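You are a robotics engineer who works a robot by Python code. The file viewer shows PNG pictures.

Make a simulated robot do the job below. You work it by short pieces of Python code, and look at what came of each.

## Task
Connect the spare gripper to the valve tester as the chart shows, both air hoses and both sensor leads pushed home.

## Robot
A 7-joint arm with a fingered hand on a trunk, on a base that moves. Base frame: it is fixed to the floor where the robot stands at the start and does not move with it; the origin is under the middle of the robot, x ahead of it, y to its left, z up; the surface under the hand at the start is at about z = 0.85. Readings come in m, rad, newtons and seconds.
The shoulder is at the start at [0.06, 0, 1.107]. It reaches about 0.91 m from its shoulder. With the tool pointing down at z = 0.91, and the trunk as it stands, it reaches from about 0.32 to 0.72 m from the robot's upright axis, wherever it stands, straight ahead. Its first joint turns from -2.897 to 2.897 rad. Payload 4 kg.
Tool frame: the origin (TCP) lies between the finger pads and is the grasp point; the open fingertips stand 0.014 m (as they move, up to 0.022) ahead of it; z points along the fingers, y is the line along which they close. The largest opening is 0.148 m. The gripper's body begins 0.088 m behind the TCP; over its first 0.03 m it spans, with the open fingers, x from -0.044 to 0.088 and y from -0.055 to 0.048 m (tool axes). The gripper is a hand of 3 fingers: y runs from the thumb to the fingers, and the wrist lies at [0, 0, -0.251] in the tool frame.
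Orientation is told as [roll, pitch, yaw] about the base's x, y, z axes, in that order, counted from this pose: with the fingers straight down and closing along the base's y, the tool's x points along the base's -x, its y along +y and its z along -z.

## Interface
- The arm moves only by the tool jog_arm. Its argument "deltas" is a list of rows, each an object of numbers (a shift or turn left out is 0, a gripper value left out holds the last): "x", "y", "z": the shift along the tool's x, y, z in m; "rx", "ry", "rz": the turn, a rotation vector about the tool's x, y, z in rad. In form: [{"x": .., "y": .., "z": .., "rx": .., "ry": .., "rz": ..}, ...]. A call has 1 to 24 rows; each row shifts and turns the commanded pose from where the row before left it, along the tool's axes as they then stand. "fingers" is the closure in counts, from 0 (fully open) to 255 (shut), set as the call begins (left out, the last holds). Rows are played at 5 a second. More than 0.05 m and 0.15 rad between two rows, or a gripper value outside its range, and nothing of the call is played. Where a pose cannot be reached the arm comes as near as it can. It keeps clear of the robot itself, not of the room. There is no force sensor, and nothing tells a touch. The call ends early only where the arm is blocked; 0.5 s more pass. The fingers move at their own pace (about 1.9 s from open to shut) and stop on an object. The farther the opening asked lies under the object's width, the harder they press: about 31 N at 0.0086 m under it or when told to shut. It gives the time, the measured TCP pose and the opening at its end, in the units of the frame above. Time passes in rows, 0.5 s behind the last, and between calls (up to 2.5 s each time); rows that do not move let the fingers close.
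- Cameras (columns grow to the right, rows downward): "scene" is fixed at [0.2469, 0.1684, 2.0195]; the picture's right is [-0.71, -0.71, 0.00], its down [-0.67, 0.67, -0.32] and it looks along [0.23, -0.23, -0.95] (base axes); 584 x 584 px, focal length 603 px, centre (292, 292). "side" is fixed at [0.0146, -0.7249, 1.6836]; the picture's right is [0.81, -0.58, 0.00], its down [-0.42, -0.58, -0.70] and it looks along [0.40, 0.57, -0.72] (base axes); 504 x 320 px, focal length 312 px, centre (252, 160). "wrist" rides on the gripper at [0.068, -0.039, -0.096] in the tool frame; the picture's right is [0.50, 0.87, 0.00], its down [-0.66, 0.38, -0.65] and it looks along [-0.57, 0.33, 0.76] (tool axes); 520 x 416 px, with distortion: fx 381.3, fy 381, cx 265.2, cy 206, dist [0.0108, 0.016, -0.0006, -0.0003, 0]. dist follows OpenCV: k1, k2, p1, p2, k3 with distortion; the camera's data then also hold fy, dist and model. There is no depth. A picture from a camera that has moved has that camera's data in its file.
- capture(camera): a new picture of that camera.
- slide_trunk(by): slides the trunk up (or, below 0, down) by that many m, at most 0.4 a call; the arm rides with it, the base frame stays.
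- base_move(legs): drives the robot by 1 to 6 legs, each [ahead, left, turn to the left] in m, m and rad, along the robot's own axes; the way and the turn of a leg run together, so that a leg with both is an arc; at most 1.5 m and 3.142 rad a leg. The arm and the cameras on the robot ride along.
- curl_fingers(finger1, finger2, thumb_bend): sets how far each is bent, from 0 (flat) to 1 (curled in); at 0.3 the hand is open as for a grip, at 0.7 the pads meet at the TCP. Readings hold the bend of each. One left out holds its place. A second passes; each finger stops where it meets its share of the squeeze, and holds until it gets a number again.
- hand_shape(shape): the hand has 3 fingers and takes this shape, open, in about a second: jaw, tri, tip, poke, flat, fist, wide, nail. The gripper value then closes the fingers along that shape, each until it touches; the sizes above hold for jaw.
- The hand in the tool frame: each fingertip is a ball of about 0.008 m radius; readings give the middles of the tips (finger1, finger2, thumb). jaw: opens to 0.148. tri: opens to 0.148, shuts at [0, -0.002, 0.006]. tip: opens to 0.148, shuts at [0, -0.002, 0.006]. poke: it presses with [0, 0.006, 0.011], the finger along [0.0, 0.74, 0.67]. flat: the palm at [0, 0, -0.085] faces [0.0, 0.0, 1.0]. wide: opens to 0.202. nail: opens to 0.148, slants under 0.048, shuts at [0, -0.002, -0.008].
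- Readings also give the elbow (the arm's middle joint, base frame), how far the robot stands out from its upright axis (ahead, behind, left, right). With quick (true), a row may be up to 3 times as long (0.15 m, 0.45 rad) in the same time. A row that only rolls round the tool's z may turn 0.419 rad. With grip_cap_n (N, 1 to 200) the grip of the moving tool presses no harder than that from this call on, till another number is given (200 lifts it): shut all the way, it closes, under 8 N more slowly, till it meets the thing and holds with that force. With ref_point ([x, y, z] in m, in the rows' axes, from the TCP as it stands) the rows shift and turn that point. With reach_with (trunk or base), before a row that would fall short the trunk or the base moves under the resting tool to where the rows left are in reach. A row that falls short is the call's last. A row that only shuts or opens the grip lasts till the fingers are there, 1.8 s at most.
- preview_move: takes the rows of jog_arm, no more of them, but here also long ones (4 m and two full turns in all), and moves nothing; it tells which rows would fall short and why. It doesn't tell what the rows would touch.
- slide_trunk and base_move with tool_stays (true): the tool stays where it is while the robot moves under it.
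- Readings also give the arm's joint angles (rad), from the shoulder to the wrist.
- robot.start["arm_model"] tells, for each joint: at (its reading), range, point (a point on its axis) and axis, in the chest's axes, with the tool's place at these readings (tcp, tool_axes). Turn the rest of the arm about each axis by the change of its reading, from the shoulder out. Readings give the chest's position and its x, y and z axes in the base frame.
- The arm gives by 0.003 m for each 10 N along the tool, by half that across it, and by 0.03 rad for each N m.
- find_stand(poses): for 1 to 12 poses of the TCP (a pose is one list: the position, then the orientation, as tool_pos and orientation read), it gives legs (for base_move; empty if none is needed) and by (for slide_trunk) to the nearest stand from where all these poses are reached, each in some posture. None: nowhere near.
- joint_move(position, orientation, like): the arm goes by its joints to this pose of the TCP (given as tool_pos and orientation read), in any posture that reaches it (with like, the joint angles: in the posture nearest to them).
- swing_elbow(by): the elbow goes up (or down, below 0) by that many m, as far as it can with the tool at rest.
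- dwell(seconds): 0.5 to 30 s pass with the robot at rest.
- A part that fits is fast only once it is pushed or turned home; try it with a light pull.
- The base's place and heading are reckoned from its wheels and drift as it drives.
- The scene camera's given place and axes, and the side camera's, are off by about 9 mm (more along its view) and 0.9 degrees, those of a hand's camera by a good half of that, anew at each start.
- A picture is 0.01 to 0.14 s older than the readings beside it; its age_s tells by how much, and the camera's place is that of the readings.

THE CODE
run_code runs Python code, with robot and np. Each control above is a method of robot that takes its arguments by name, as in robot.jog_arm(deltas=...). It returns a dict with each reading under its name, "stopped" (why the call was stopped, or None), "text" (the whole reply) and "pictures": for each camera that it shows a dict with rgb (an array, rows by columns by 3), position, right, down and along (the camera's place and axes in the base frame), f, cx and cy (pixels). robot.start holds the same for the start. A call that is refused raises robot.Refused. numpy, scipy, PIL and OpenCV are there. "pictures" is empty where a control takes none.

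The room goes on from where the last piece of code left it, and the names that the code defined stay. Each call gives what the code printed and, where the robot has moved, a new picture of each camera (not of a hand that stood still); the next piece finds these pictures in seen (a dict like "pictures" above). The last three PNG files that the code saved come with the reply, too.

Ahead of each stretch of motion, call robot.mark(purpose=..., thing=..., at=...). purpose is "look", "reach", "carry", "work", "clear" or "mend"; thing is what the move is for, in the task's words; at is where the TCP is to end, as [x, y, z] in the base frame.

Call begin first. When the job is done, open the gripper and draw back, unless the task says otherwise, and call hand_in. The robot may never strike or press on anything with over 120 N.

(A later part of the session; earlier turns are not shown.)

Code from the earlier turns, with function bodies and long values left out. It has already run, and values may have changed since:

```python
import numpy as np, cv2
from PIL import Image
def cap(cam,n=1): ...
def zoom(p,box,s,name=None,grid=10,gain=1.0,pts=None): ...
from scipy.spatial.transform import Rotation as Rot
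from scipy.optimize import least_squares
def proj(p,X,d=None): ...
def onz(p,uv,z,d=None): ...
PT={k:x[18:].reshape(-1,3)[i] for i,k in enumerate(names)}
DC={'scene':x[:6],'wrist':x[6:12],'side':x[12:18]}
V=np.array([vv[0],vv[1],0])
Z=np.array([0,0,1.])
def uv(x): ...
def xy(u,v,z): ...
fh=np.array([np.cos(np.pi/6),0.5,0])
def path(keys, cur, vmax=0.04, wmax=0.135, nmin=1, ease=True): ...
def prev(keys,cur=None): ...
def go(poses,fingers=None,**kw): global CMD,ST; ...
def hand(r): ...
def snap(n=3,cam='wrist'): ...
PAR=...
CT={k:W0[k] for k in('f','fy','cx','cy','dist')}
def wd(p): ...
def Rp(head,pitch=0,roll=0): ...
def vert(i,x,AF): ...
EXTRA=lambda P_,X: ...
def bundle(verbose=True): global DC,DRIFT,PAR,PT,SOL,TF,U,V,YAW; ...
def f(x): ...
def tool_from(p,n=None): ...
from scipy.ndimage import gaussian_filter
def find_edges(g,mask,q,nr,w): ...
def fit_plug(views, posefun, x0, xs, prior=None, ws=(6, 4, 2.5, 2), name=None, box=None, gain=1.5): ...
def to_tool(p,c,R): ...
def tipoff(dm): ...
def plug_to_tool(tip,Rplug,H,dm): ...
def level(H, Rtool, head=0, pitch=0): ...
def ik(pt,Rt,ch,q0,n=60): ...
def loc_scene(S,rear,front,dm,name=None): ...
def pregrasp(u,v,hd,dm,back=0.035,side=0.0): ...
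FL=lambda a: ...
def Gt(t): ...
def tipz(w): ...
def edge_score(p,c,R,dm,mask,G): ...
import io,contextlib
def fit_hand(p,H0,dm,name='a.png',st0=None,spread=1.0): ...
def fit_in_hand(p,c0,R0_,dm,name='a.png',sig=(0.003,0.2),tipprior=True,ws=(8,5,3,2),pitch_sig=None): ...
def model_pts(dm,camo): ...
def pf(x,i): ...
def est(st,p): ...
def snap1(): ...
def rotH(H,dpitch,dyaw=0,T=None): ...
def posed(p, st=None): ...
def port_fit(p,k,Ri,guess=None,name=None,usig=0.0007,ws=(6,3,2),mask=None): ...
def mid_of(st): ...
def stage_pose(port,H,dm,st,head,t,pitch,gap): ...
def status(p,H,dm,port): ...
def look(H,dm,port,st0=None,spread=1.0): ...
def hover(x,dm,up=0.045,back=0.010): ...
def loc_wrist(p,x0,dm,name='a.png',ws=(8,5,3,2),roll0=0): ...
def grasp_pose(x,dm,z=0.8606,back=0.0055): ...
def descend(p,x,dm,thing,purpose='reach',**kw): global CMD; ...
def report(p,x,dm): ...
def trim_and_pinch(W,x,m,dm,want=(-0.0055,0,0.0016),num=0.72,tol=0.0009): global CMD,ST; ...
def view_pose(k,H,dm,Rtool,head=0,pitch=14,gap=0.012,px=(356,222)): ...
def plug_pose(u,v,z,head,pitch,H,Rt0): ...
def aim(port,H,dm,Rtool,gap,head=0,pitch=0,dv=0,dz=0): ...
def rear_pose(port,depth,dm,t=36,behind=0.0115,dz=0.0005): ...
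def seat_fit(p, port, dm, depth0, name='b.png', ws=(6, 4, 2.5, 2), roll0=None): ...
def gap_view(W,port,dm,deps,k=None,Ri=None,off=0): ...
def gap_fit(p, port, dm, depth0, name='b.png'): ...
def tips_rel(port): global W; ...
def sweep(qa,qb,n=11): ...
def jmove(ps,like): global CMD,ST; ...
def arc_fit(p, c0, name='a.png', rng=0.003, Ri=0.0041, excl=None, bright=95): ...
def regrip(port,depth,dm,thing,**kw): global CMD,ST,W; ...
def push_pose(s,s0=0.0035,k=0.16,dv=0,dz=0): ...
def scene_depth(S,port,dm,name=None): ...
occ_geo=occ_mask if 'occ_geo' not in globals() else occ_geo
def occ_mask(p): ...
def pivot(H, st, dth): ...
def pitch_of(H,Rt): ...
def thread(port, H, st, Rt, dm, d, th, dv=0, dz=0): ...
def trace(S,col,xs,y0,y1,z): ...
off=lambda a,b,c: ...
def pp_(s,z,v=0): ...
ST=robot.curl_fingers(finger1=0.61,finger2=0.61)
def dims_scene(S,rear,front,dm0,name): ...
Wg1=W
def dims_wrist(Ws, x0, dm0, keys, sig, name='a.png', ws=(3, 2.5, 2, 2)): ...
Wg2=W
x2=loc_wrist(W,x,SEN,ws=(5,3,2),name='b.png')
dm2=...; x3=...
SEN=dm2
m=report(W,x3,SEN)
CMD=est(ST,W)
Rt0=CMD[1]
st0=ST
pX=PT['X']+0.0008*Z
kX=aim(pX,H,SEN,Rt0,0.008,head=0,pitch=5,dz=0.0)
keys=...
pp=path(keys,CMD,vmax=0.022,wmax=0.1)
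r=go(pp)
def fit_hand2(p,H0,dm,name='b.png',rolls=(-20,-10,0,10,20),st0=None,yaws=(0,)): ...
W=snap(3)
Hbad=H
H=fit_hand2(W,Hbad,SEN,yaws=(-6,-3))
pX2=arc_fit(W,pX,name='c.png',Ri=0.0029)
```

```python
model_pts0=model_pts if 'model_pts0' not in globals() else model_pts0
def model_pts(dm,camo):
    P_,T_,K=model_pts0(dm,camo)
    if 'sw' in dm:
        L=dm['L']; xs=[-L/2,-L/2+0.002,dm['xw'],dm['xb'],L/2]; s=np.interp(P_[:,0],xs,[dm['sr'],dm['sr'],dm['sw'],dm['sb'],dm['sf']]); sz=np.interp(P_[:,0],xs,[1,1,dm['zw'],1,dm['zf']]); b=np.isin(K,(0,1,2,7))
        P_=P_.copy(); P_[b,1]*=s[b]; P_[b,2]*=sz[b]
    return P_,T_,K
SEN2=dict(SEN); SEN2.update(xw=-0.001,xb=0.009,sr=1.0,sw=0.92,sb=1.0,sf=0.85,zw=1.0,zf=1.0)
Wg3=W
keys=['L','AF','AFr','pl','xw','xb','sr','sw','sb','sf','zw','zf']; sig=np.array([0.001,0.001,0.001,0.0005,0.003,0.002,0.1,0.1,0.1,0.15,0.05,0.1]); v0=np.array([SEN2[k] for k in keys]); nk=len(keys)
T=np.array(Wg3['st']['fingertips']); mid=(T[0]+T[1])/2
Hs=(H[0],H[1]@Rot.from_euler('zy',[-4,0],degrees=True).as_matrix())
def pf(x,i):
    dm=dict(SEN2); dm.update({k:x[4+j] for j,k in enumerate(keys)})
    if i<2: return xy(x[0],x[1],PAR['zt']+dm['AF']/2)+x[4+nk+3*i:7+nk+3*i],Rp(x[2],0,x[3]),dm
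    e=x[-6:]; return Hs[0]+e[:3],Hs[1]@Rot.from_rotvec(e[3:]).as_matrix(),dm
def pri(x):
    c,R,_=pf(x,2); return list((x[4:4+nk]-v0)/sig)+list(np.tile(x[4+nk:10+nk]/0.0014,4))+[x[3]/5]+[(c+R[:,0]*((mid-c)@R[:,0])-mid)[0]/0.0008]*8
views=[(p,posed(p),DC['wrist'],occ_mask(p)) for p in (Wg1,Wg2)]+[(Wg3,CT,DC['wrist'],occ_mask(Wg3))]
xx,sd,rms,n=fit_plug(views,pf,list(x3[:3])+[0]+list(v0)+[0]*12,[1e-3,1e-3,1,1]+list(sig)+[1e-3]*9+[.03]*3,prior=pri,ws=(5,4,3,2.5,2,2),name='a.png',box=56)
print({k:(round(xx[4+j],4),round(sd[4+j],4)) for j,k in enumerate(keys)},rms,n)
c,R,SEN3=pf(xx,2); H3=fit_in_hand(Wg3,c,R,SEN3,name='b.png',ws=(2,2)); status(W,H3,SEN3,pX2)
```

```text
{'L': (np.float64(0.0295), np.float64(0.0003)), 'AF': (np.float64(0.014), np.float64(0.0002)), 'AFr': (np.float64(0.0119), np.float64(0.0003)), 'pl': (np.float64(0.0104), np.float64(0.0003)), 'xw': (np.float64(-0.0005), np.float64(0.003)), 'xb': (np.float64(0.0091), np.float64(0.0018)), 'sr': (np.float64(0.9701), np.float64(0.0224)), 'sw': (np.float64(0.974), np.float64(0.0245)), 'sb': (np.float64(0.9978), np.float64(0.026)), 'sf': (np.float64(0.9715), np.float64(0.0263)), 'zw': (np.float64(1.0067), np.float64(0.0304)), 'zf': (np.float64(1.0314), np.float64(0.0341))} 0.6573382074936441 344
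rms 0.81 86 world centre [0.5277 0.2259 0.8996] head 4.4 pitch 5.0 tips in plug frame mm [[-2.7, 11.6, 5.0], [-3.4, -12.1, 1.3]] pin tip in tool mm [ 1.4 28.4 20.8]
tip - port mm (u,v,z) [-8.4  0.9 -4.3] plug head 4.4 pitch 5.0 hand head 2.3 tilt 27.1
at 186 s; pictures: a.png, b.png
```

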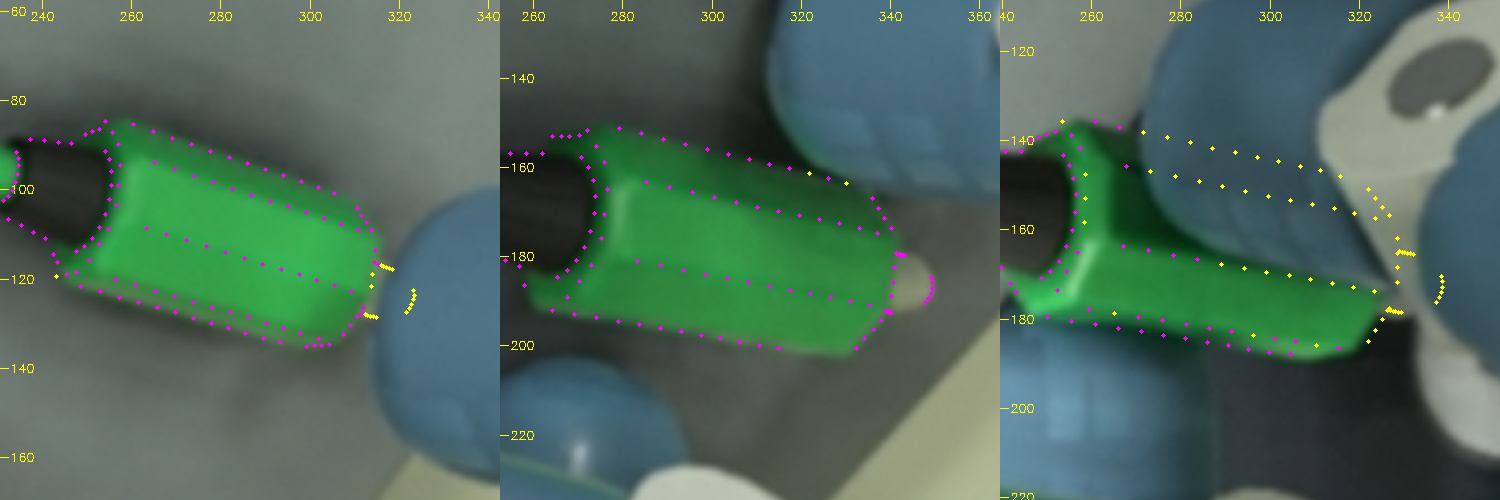

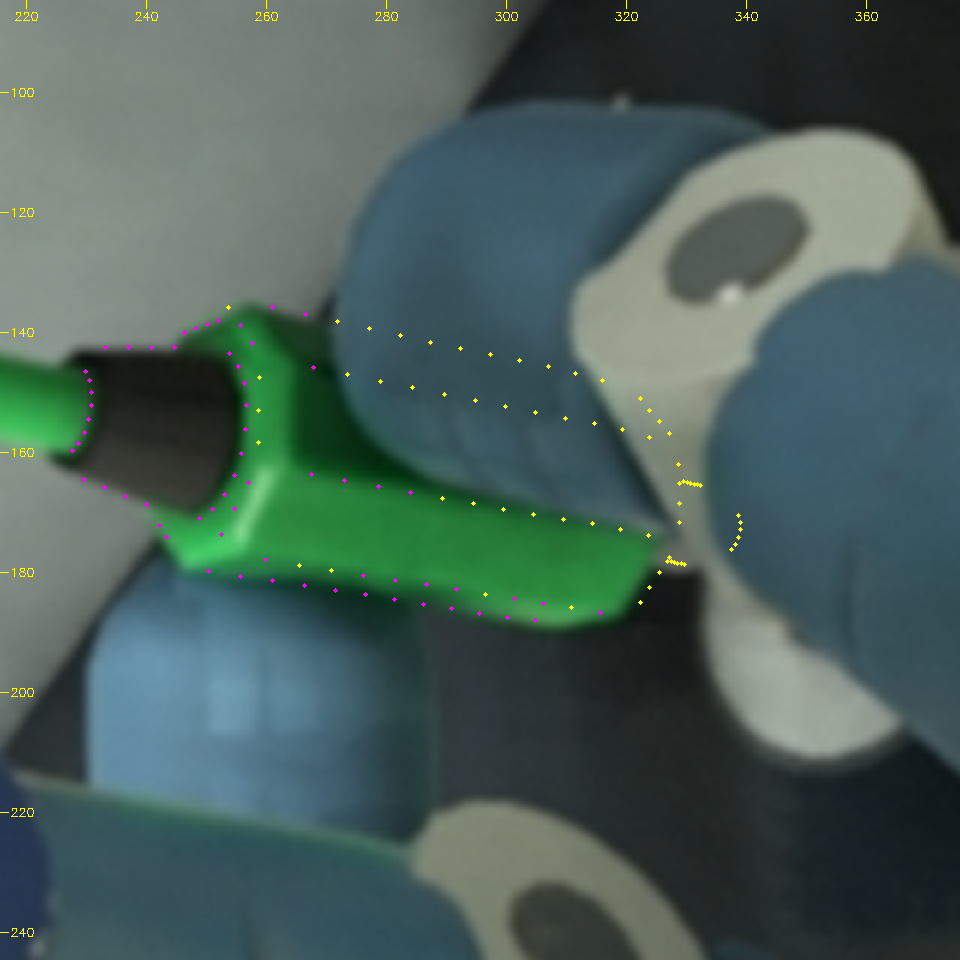

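```python
model_pts=model_pts0
def occ_mask(p):
    m=occ_geo(p); I=gaussian_filter(p['rgbf'],(0.6,0.6,0)); R_,G_,B_=I[...,0],I[...,1],I[...,2]
    nf=((R_-B_>0.4*R_+4)|(G_-np.maximum(R_,B_)>0.2*G_+4)|((I.max(-1)<38)&(B_-R_<9))).astype(np.uint8)
    nf=cv2.erode(cv2.morphologyEx(nf,cv2.MORPH_CLOSE,np.ones((5,5),np.uint8)),np.ones((5,5),np.uint8))
    return (m&(1-nf)).astype(np.uint8)
H=fit_hand2(W,H3,SEN,rolls=(-6,0,6),yaws=(-3,0)); status(W,H,SEN,pX2)
mk=occ_mask(W); b=zoom(W,(220,110,400,230),6,None,20,1.5); mm=cv2.resize(mk[110:230,220:400].astype(np.uint8),None,fx=6,fy=6,interpolation=cv2.INTER_NEAREST); b[mm>0]=(b[mm>0]*0.6+np.array([100,0,0])*0.8).astype(np.uint8); Image.fromarray(b).save('a.png')
S=cap('scene',3); zoom(S,(230,340,470,500),5,'c.png',20,1.3)
```

```text
scores [3.04, 3.01, 3.01, 3.01, 3.0, 3.0]
rms 0.76 80 world centre [0.5282 0.226  0.8989] head 6.4 pitch 4.1 tips in plug frame mm [[-2.8, 11.7, 5.4], [-4.3, -12.1, 2.3]] pin tip in tool mm [ 2.4 28.3 22. ]
tip - port mm (u,v,z) [-8.   1.9 -5.5] plug head 6.5 pitch 4.1 hand head 2.3 tilt 27.1
at 186 s; pictures: b.png, a.png, c.png
```

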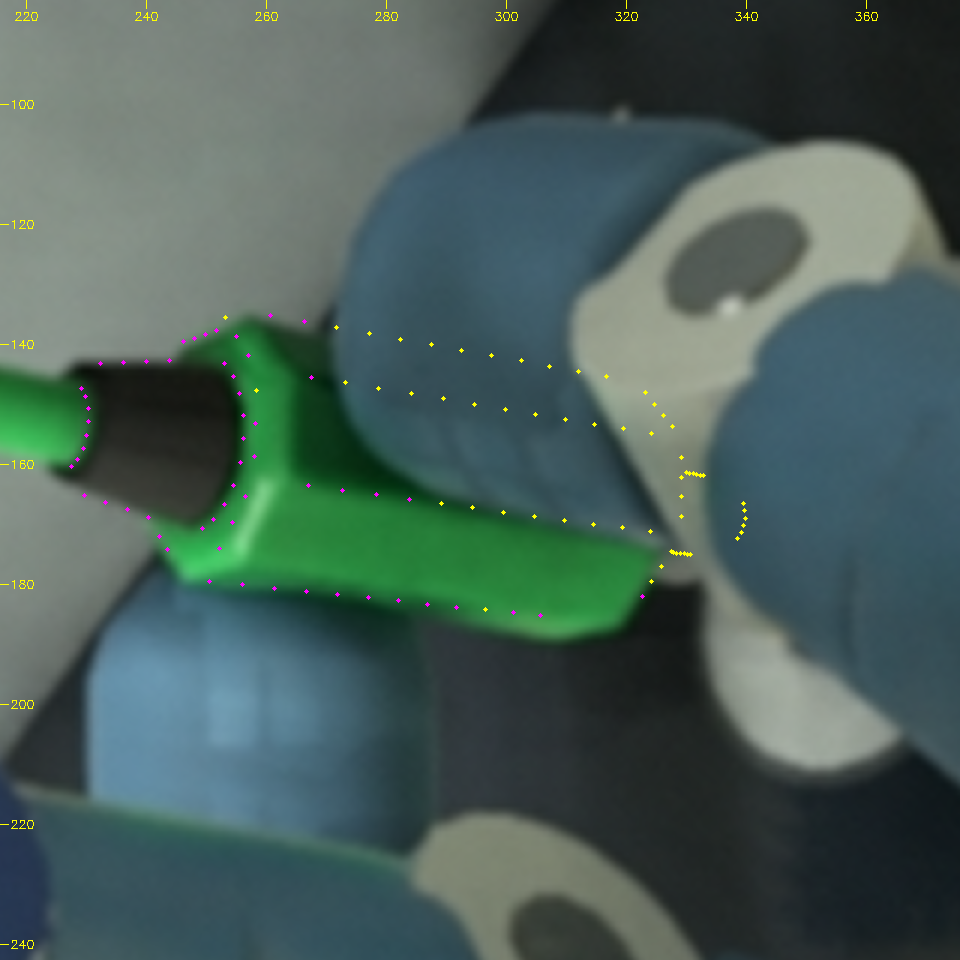

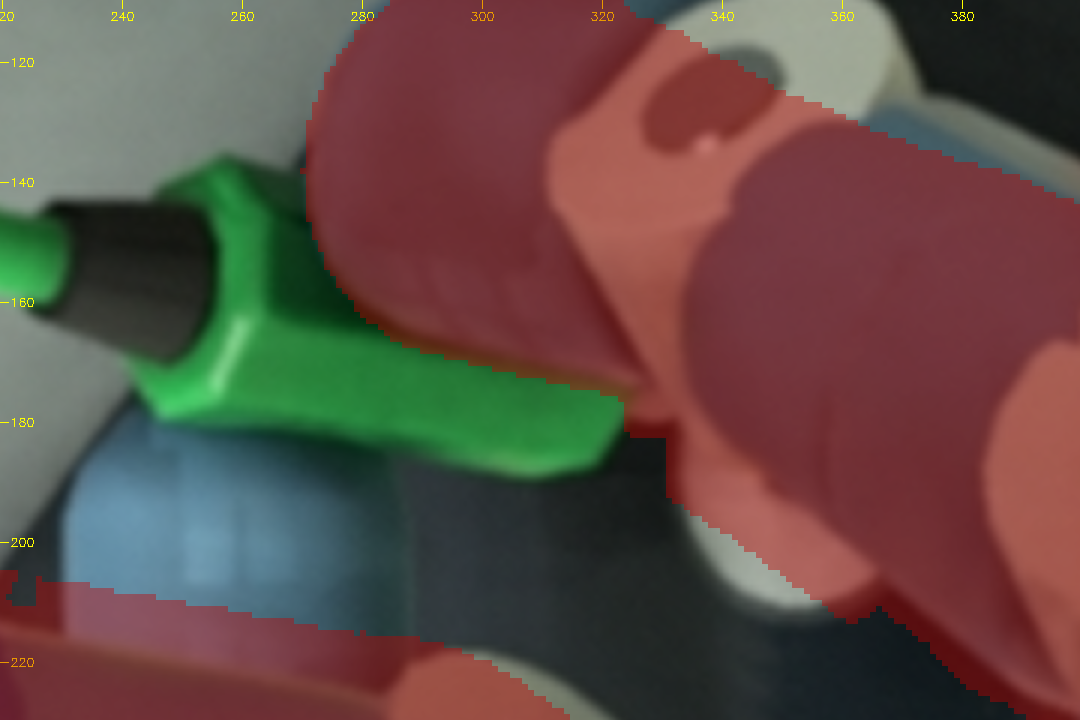

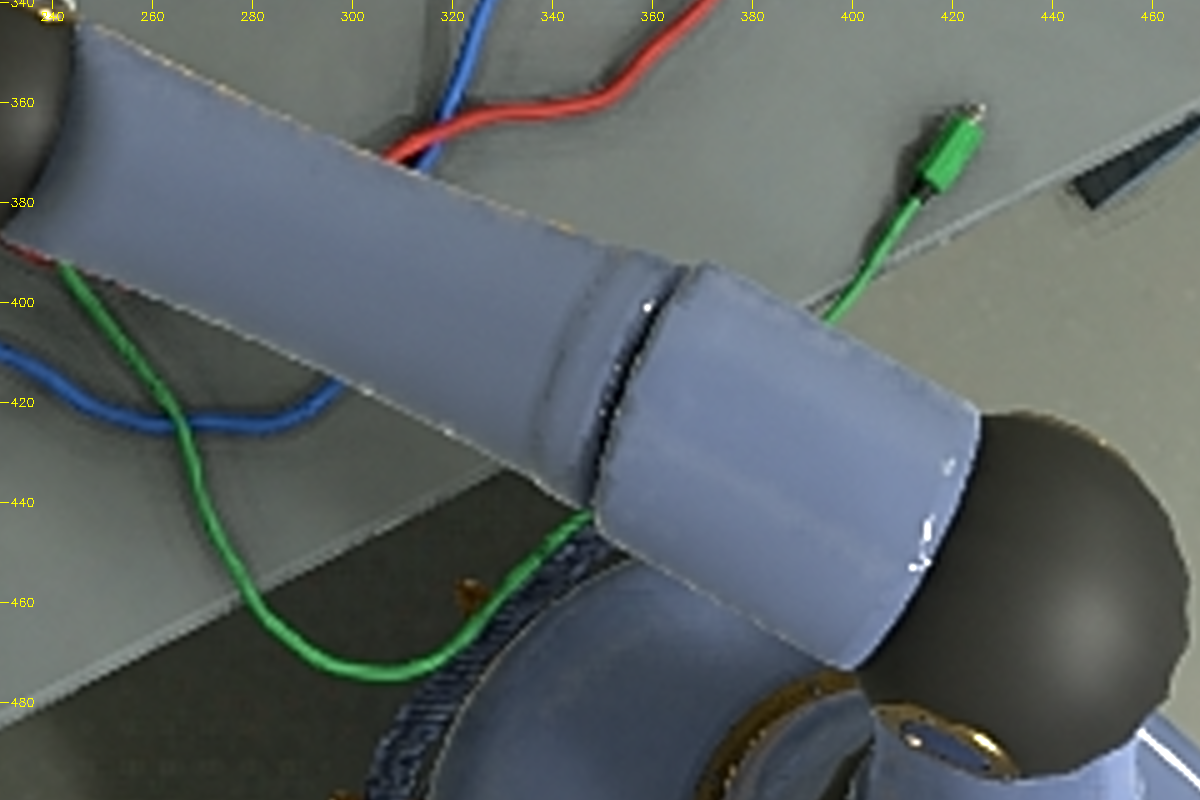

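```python
def fit_pts(p,H0,dm,pts,name='b.png',rect=(252,177,293,200),ws=(4,3,2,2),wt=3):
    T=np.array(p['st']['fingertips']); mid=(T[0]+T[1])/2; c0,R0_=H0; mk=occ_mask(p)
    if rect: mk[rect[1]:rect[3],rect[0]:rect[2]]=1
    def pf(x,i): return c0+R0_@x[:3],R0_@Rot.from_rotvec(x[3:]).as_matrix(),dm
    def pri(x):
        c,R,_=pf(x,0); r=[(c+R[:,0]*((mid-c)@R[:,0])-mid)[0]/0.0008]*16+list(x[3:]/0.3)
        for P_,q in pts: r+=list((proj(CT,c+R@P_,DC['wrist'])-q)/0.7)*wt
        return r
    x=least_squares(lambda x:np.r_[pri(x),x[:3]/0.003],np.zeros(6),x_scale=[1e-3]*3+[.03]*3).x if len(pts)>3 else np.zeros(6)
    x,sd,rms,n=fit_plug([(p,CT,DC['wrist'],mk)],pf,x,[1e-3]*3+[.03]*3,prior=pri,ws=ws,name=name); c,R,_=pf(x,0)
    print('rms %.2f'%rms,n,'sd',np.round(sd[:3]*1e3,2),np.round(np.degrees(sd[3:]),1),'tips in plug frame',np.round((T[:2]-c)@R*1e3,1).tolist(),'resid',[np.round(proj(CT,c+R@P_,DC['wrist'])-q,1).tolist() for P_,q in pts]); return c,R
L_,A_=SEN['L'],SEN['AF']
pts=[(vert(2,L_/2,A_),np.array([319.6,186.4])),(vert(3,L_/2,A_),np.array([308.9,189.4]))]
H=fit_pts(W,H3,SEN,pts); status(W,H,SEN,pX2)
```

```text
rms 0.57 83 sd [0.24 0.16 0.27] [0.9 0.4 0.3] tips in plug frame [[-2.7, 11.5, 5.2], [-3.0, -12.1, 0.7]] resid [[0.1, 0.6], [-0.2, -0.3]]
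tip - port mm (u,v,z) [-8.6  0.3 -4.8] plug head 3.3 pitch 3.9 hand head 2.3 tilt 27.1
at 186 s; pictures: b.png
```

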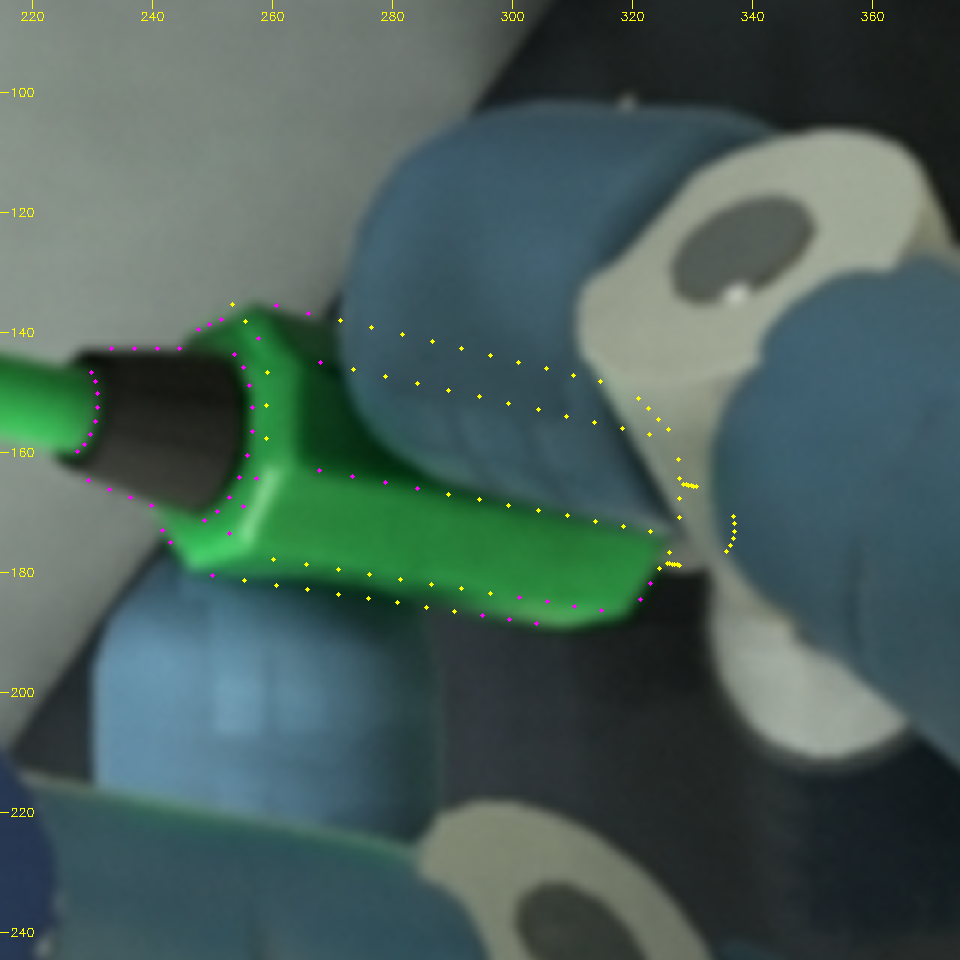

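```python
def look2(H,dm,port,st0,Ri=0.0029,rect='auto',ring=True,ws=(3,2.5,2,2)):
    # small changes only: follow the plug from its last pose in the hand
    W=snap(2); c0=H[0]+(mid_of(ST)-mid_of(st0))*0.7; q=proj(CT,np.array(ST['fingertips'][1]),DC['wrist'])
    if rect=='auto': rect=(int(q[0])-10,int(q[1])-32,int(q[0])+32,int(q[1]))
    H=fit_pts(W,(c0,H[1]),dm,[],rect=rect,ws=ws)
    if ring:
        try: port=arc_fit(W,port,name='c.png',Ri=Ri,rng=0.002)
        except Exception as e: print('no ring',e)
    status(W,H,dm,port); return W,H,port
print(proj(CT,np.array(ST['fingertips'][1]),DC['wrist']))
CMD=est(ST,W); st0=ST
k=aim(pX2,H,SEN,CMD[1],0.003,head=1.0,pitch=2.5,dv=0.0003,dz=0.0002)
r=go(path([k],CMD,vmax=0.004,wmax=0.04)); hand(r)
W,H,pX2=look2(H,SEN,pX2,st0,rect=(252,177,293,200))
```

```text
[261.1129 191.4736]
t 187.6 stopped None tcp [0.5248 0.2263 0.9138] err mm [0.7 0.1 0.8] rot [-0.0055 -0.002   0.0064] q [0.424, 0.222, 0.745, 1.644, -0.497, 1.011, 0.806]
width 0.0396 bend [0.67, 0.67, 1.0] tips [[0.0124, 0.0035, 0.007], [-0.0116, 0.0035, 0.0077], [0.0001, 0.0276, -0.0372]]
rms 0.71 68 sd [0.34 0.16 0.31] [1.1 1.3 0.7] tips in plug frame [[-2.6, 11.5, 4.9], [-3.1, -12.1, 0.7]] resid []
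ring [0.5615 0.2271 0.9067] shift mm [0.6 0.7] sd [0.1  0.08] n 26 med 0.13
tip - port mm (u,v,z) [-2.5  1.   1.4] plug head 1.7 pitch 3.8 hand head 0.5 tilt 25.9
at 188 s; pictures: scene, wrist, side, b.png, c.png
```

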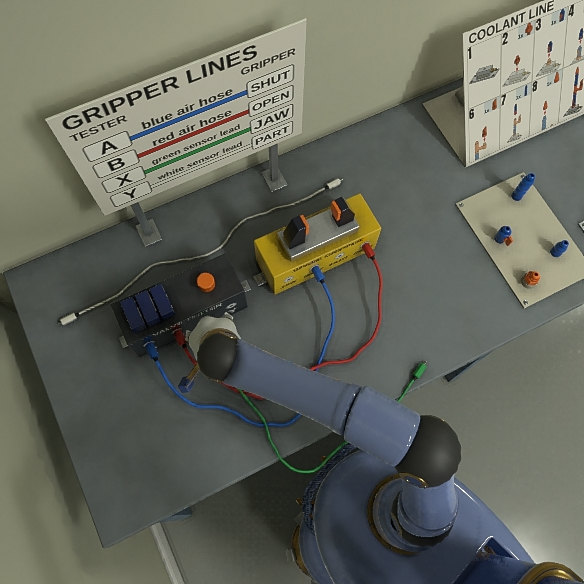

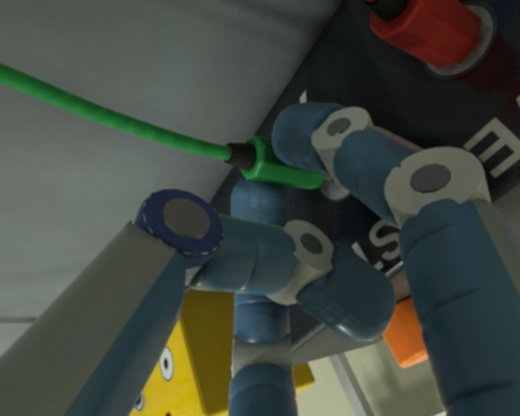

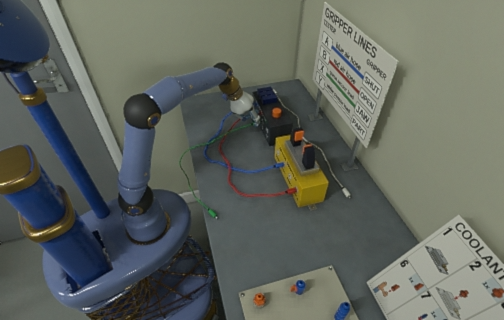

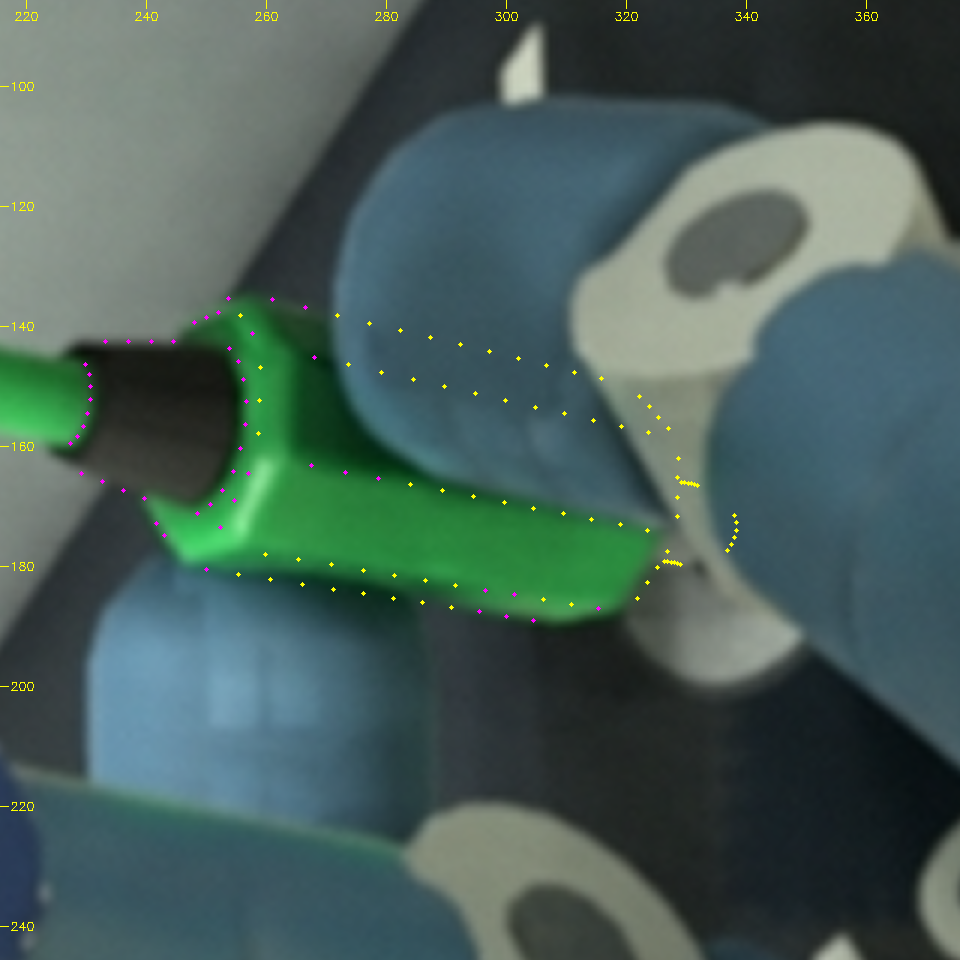

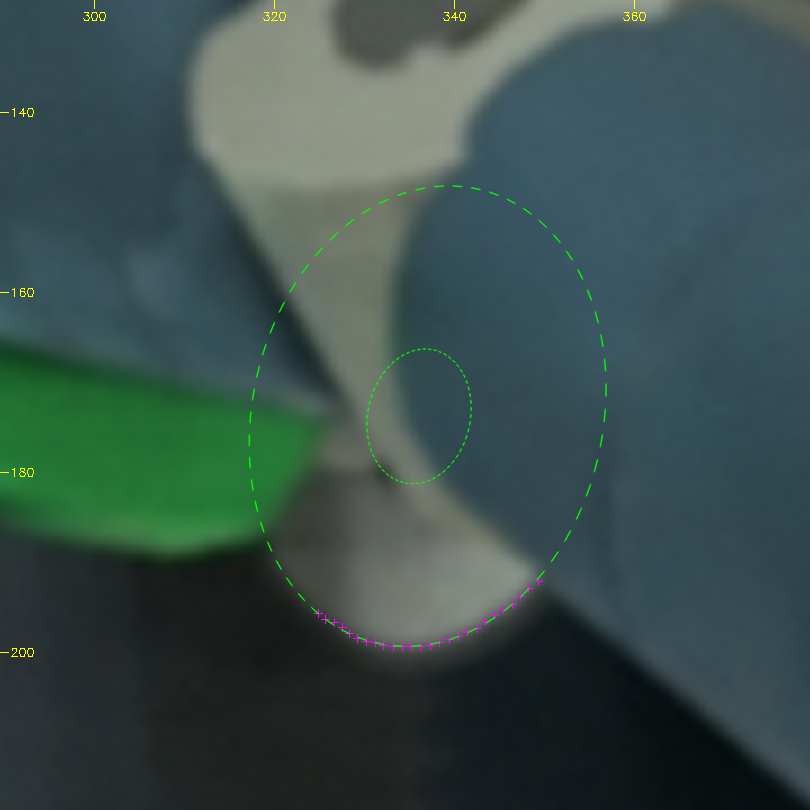

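```python
CMD=est(ST,W); st0=ST; Rt0=CMD[1]
ks=[thread(pX2,H,st0,Rt0,SEN,d*1e-3,th,dv=dv*1e-3,dz=dz*1e-3) for d,th,dv,dz in [(-1.5,3.8,0.8,0.9),(0,3.8,0.8,0.9),(1.6,3.6,0.8,0.9),(3.4,3,0.8,0.9),(5.4,2.2,0.9,1.0),(7.4,1.5,1.0,1.1)]]
robot.mark(purpose='work',thing='green sensor lead into tester port X',at=FL(ks[-1][0]))
r=go(ks); hand(r); HX0=H
W,H2,pX3=look2(H,SEN,pX2,st0,ws=(5,3.5,2.5,2))
zoom(W,(200,110,370,220),7,'a.png',10,1.8)
```

```text
t 189.3 stopped None tcp [0.533  0.228  0.9137] err mm [-1.5  0.6 -1.5] rot [-0.0002  0.0013 -0.001 ] q [0.414, 0.25, 0.738, 1.611, -0.513, 1.023, 0.805]
width 0.0367 bend [0.7, 0.71, 1.0] tips [[0.0076, 0.0019, 0.0054], [-0.0068, 0.0013, 0.0053], [0.0001, 0.0276, -0.0372]]
rms 0.43 40 sd [1.02 0.19 0.41] [7.2 4.3 1.8] tips in plug frame [[-3.5, 6.1, 5.6], [-3.5, -7.9, 2.2]] resid []
ring [0.5615 0.233  0.912 ] shift mm [5.9 5.3] sd [0.18 0.17] n 24 med 1.38
tip - port mm (u,v,z) [ 4.3 -5.8 -3.4] plug head -2.4 pitch 4.7 hand head 0.4 tilt 25.9
at 189 s; pictures: scene, wrist, side, b.png, c.png, a.png
```

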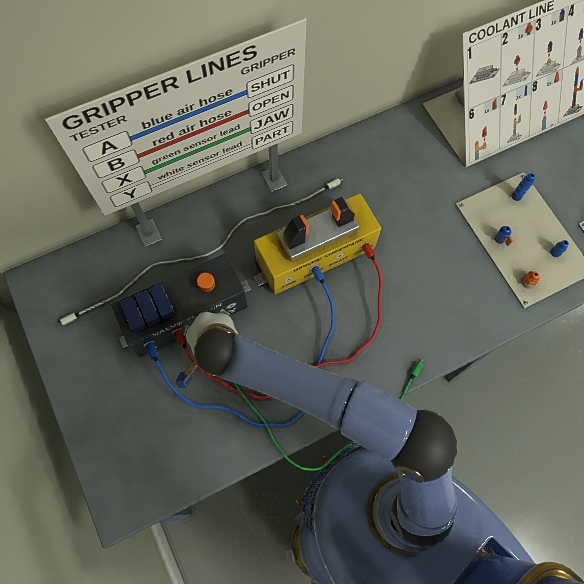

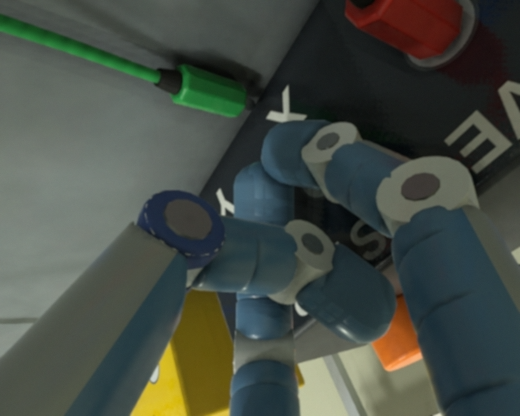

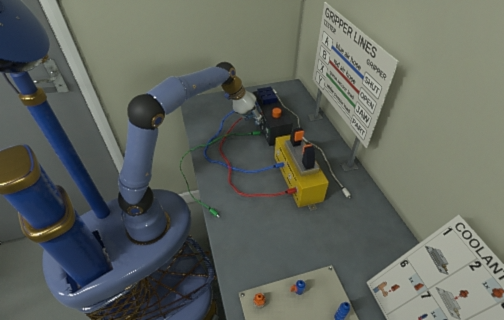

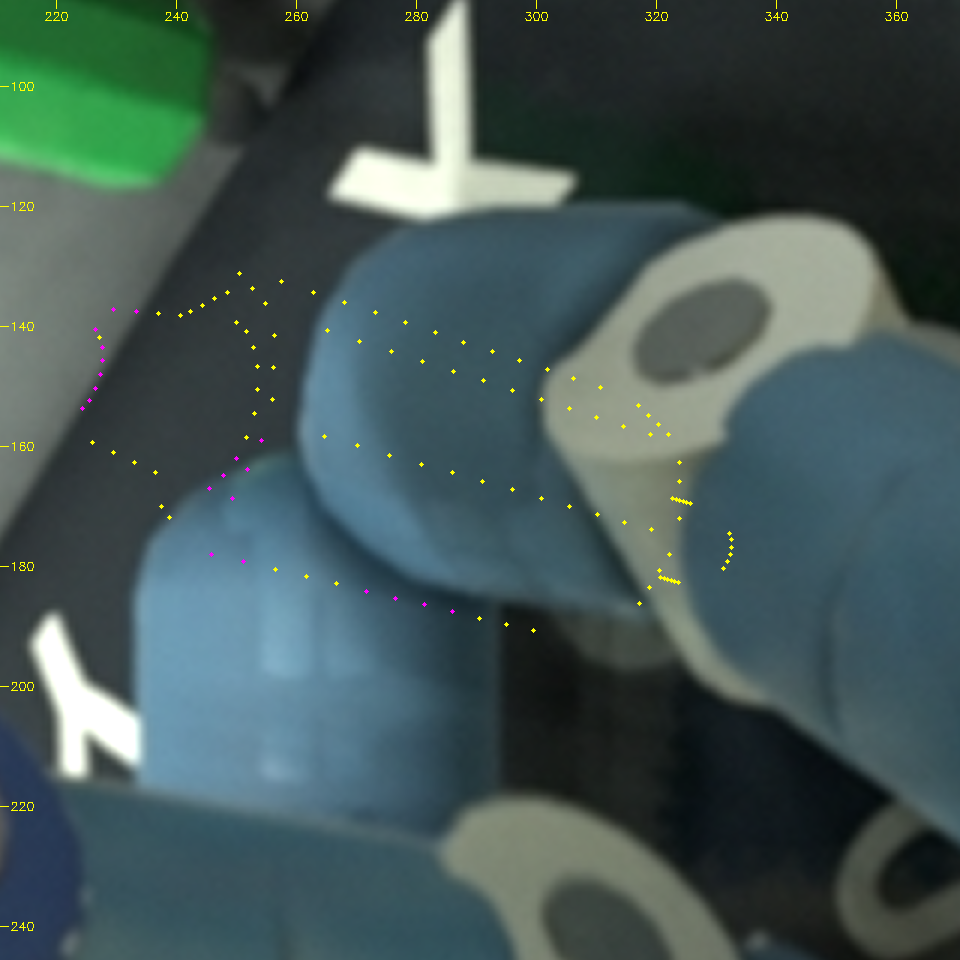

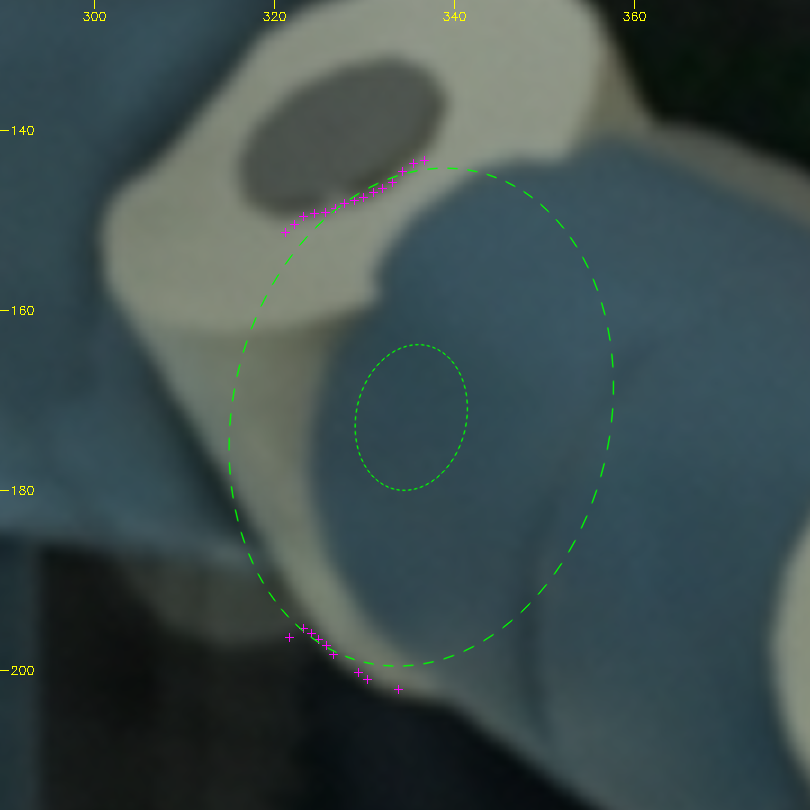

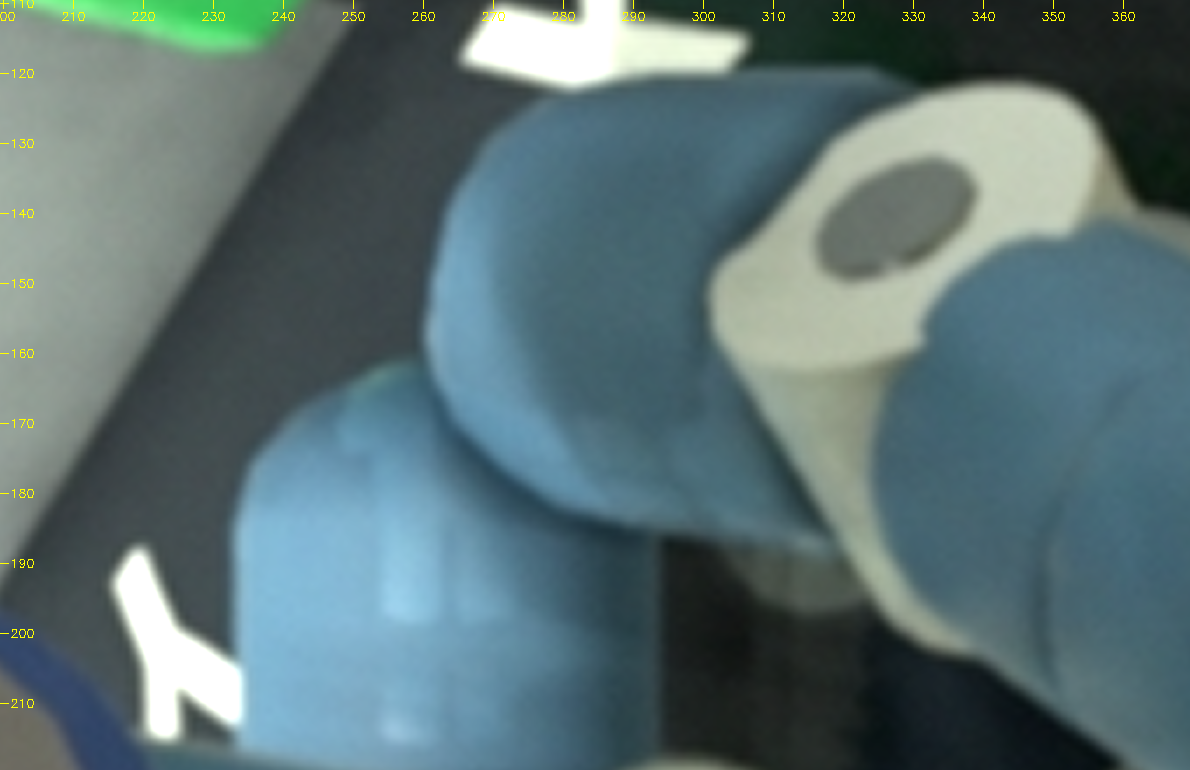

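```python
W=snap(3); q=posed(W); zc=PAR['zt']+SEN['AF']/2
a,b=uv(onz(q,(180,84),zc,DC['wrist'])),uv(onz(q,(243,101),zc,DC['wrist'])); x0=[*((a+b)/2)[:2],np.degrees(np.arctan2(*(b-a)[1::-1]))]; print(x0)
x=loc_wrist(W,x0,SEN,ws=(6,4,3,2))
S=cap('scene',4); zoom(S,(130,290,470,500),3.6,'b.png',20,1.3)
D=cap('side',4); zoom(D,(160,90,300,240),7,'c.png',20,1.5)
print(fh)
```

```text
[np.float64(0.5359787867510648), np.float64(0.2196139292143703), np.float64(0.8108569208512997)]
plug [ 0.5328  0.2194 -2.545   2.23   -3.5869] rms 0.82 127
[0.866 0.5   0.   ]
at 189 s; pictures: a.png, b.png, c.png
```

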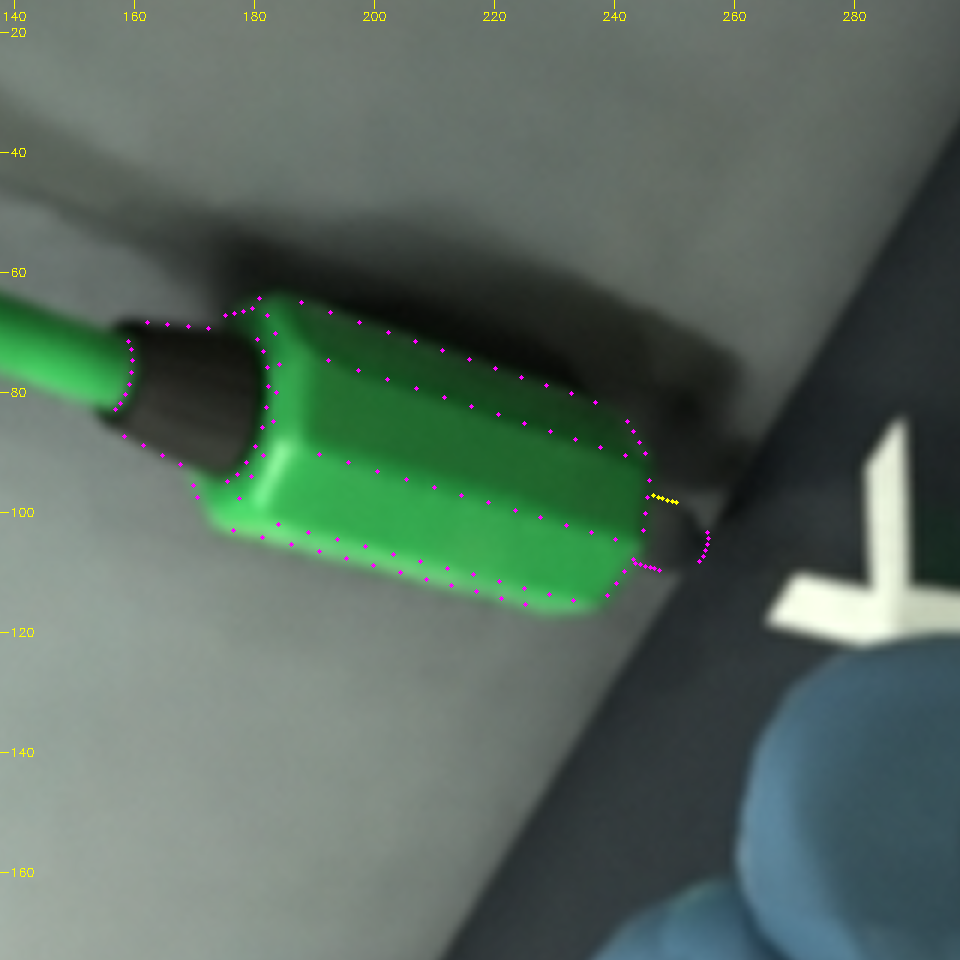

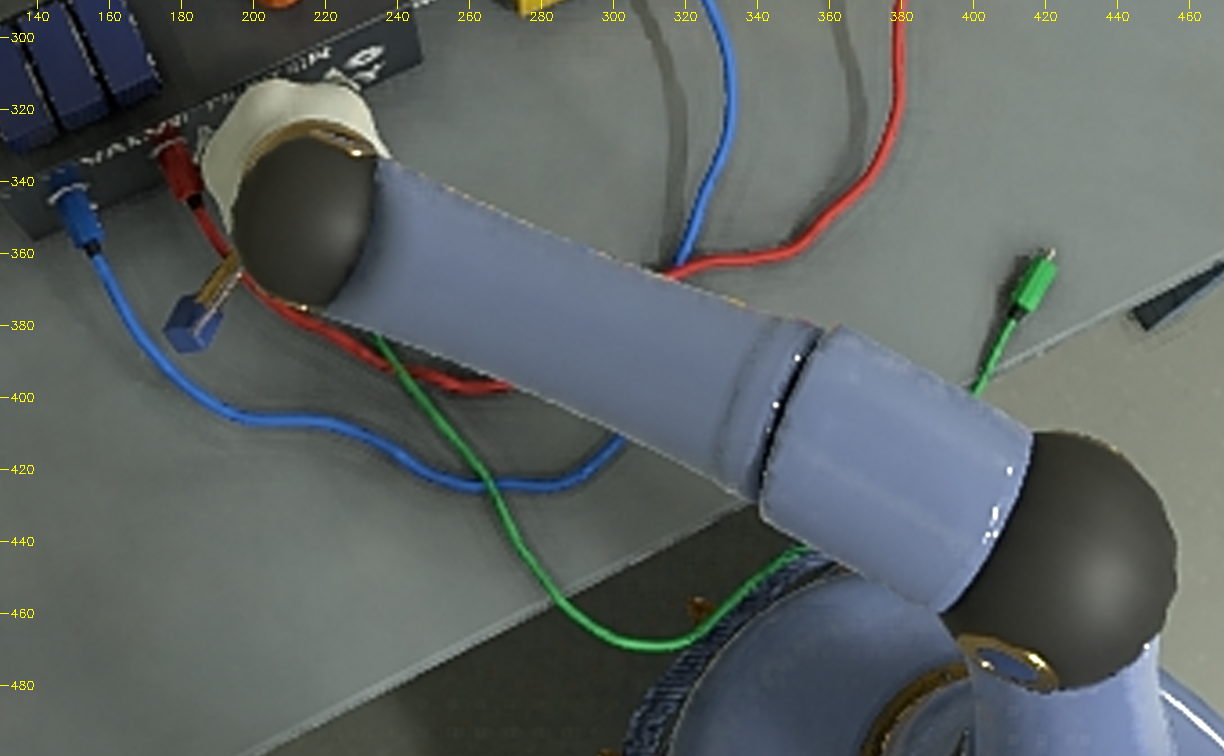

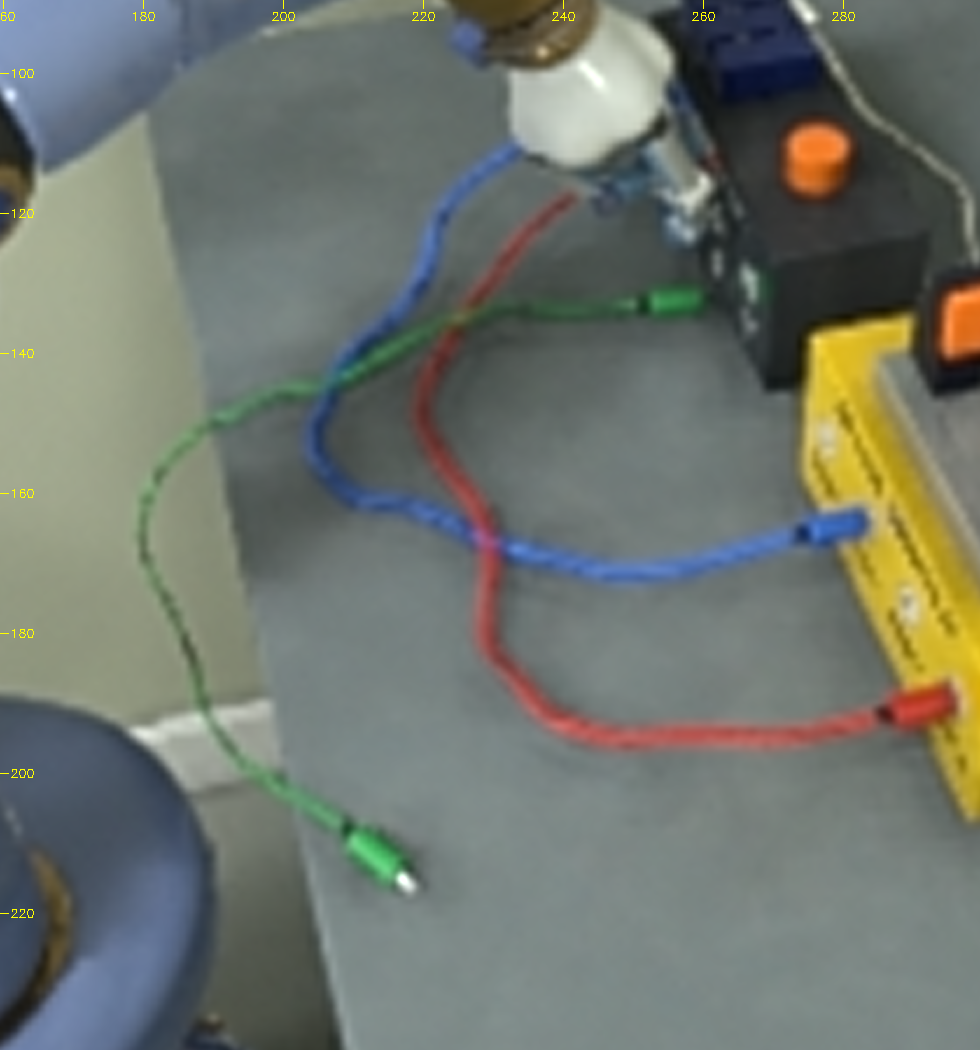

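```python
def lying(x,dm):
    # plug on the table, one end raised by its lead
    R=Rp(x[2],x[4],x[3]); return xy(x[0],x[1],PAR['zt']+dm['AF']/2+dm['L']/2*abs(np.sin(np.radians(x[4])))),R,dm
def loc_tilt(p,x0,dm,name='a.png',ws=(5,3,2,2)):
    x,sd,rms,n=fit_plug([(p,posed(p),DC['wrist'],occ_mask(p))],lambda x,i:lying(x,dm),list(x0),[1e-3,1e-3,1,1,1],prior=lambda x:[x[3]/10,(x[4]-x0[4])/4],ws=ws,name=name)
    print('plug',x,'sd',sd,'rms %.2f'%rms,n,'z %.4f'%lying(x,dm)[0][2]); return x
x=loc_tilt(W,x,SEN,name='b.png')
g=grasp_pose(x,SEN,back=0.0050,z=0.8604)
robot.mark(purpose='mend',thing='green sensor lead (left plug, slipped out)',at=FL(g[0]))
ST=robot.curl_fingers(finger1=0.62,finger2=0.62); hand(ST)
W=snap1(); CMD=est(ST,W)
r=go(path([(g[0]+0.035*Z-0.001*V,g[1]),(g[0]+0.012*Z,g[1]),g],CMD,vmax=0.012,wmax=0.06)); hand(r)
W=snap(3); x2=loc_tilt(W,x,SEN); m=report(W,x2,SEN)
```

```text
plug [ 0.532   0.2201 -3.1911  2.4444 -4.6787] sd [0.0001 0.0001 0.2448 0.6575 0.3566] rms 0.70 113 z 0.8593
width 0.0375 bend [0.62, 0.62, 1.0] tips [[0.019, 0.0115, 0.0059], [-0.0199, 0.0128, 0.0058], [-0.0004, 0.0284, -0.0395]]
t 192.2 stopped None tcp [0.5147 0.2213 0.8616] err mm [-1.3  0.3 -0.8] rot [ 0.0021  0.0019 -0.0006] q [0.408, 0.262, 0.709, 1.737, -0.494, 0.942, 0.883]
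width 0.036 bend [0.62, 0.62, 1.0] tips [[0.019, 0.0115, 0.0059], [-0.0199, 0.0128, 0.0058], [-0.0001, 0.0292, -0.0383]]
plug [ 0.5327  0.2192 -2.6094  1.2696 -4.0198] sd [0.0001 0.0001 0.2393 0.6778 0.2612] rms 0.68 109 z 0.8592
finger1, finger2 in plug frame mm [[-4.4, 20.1, 2.9], [-3.7, -18.8, 3.5]] pinch [-6.4  1.1  2.1] z 0.8602
at 192 s; pictures: scene, wrist, side, b.png, a.png
```

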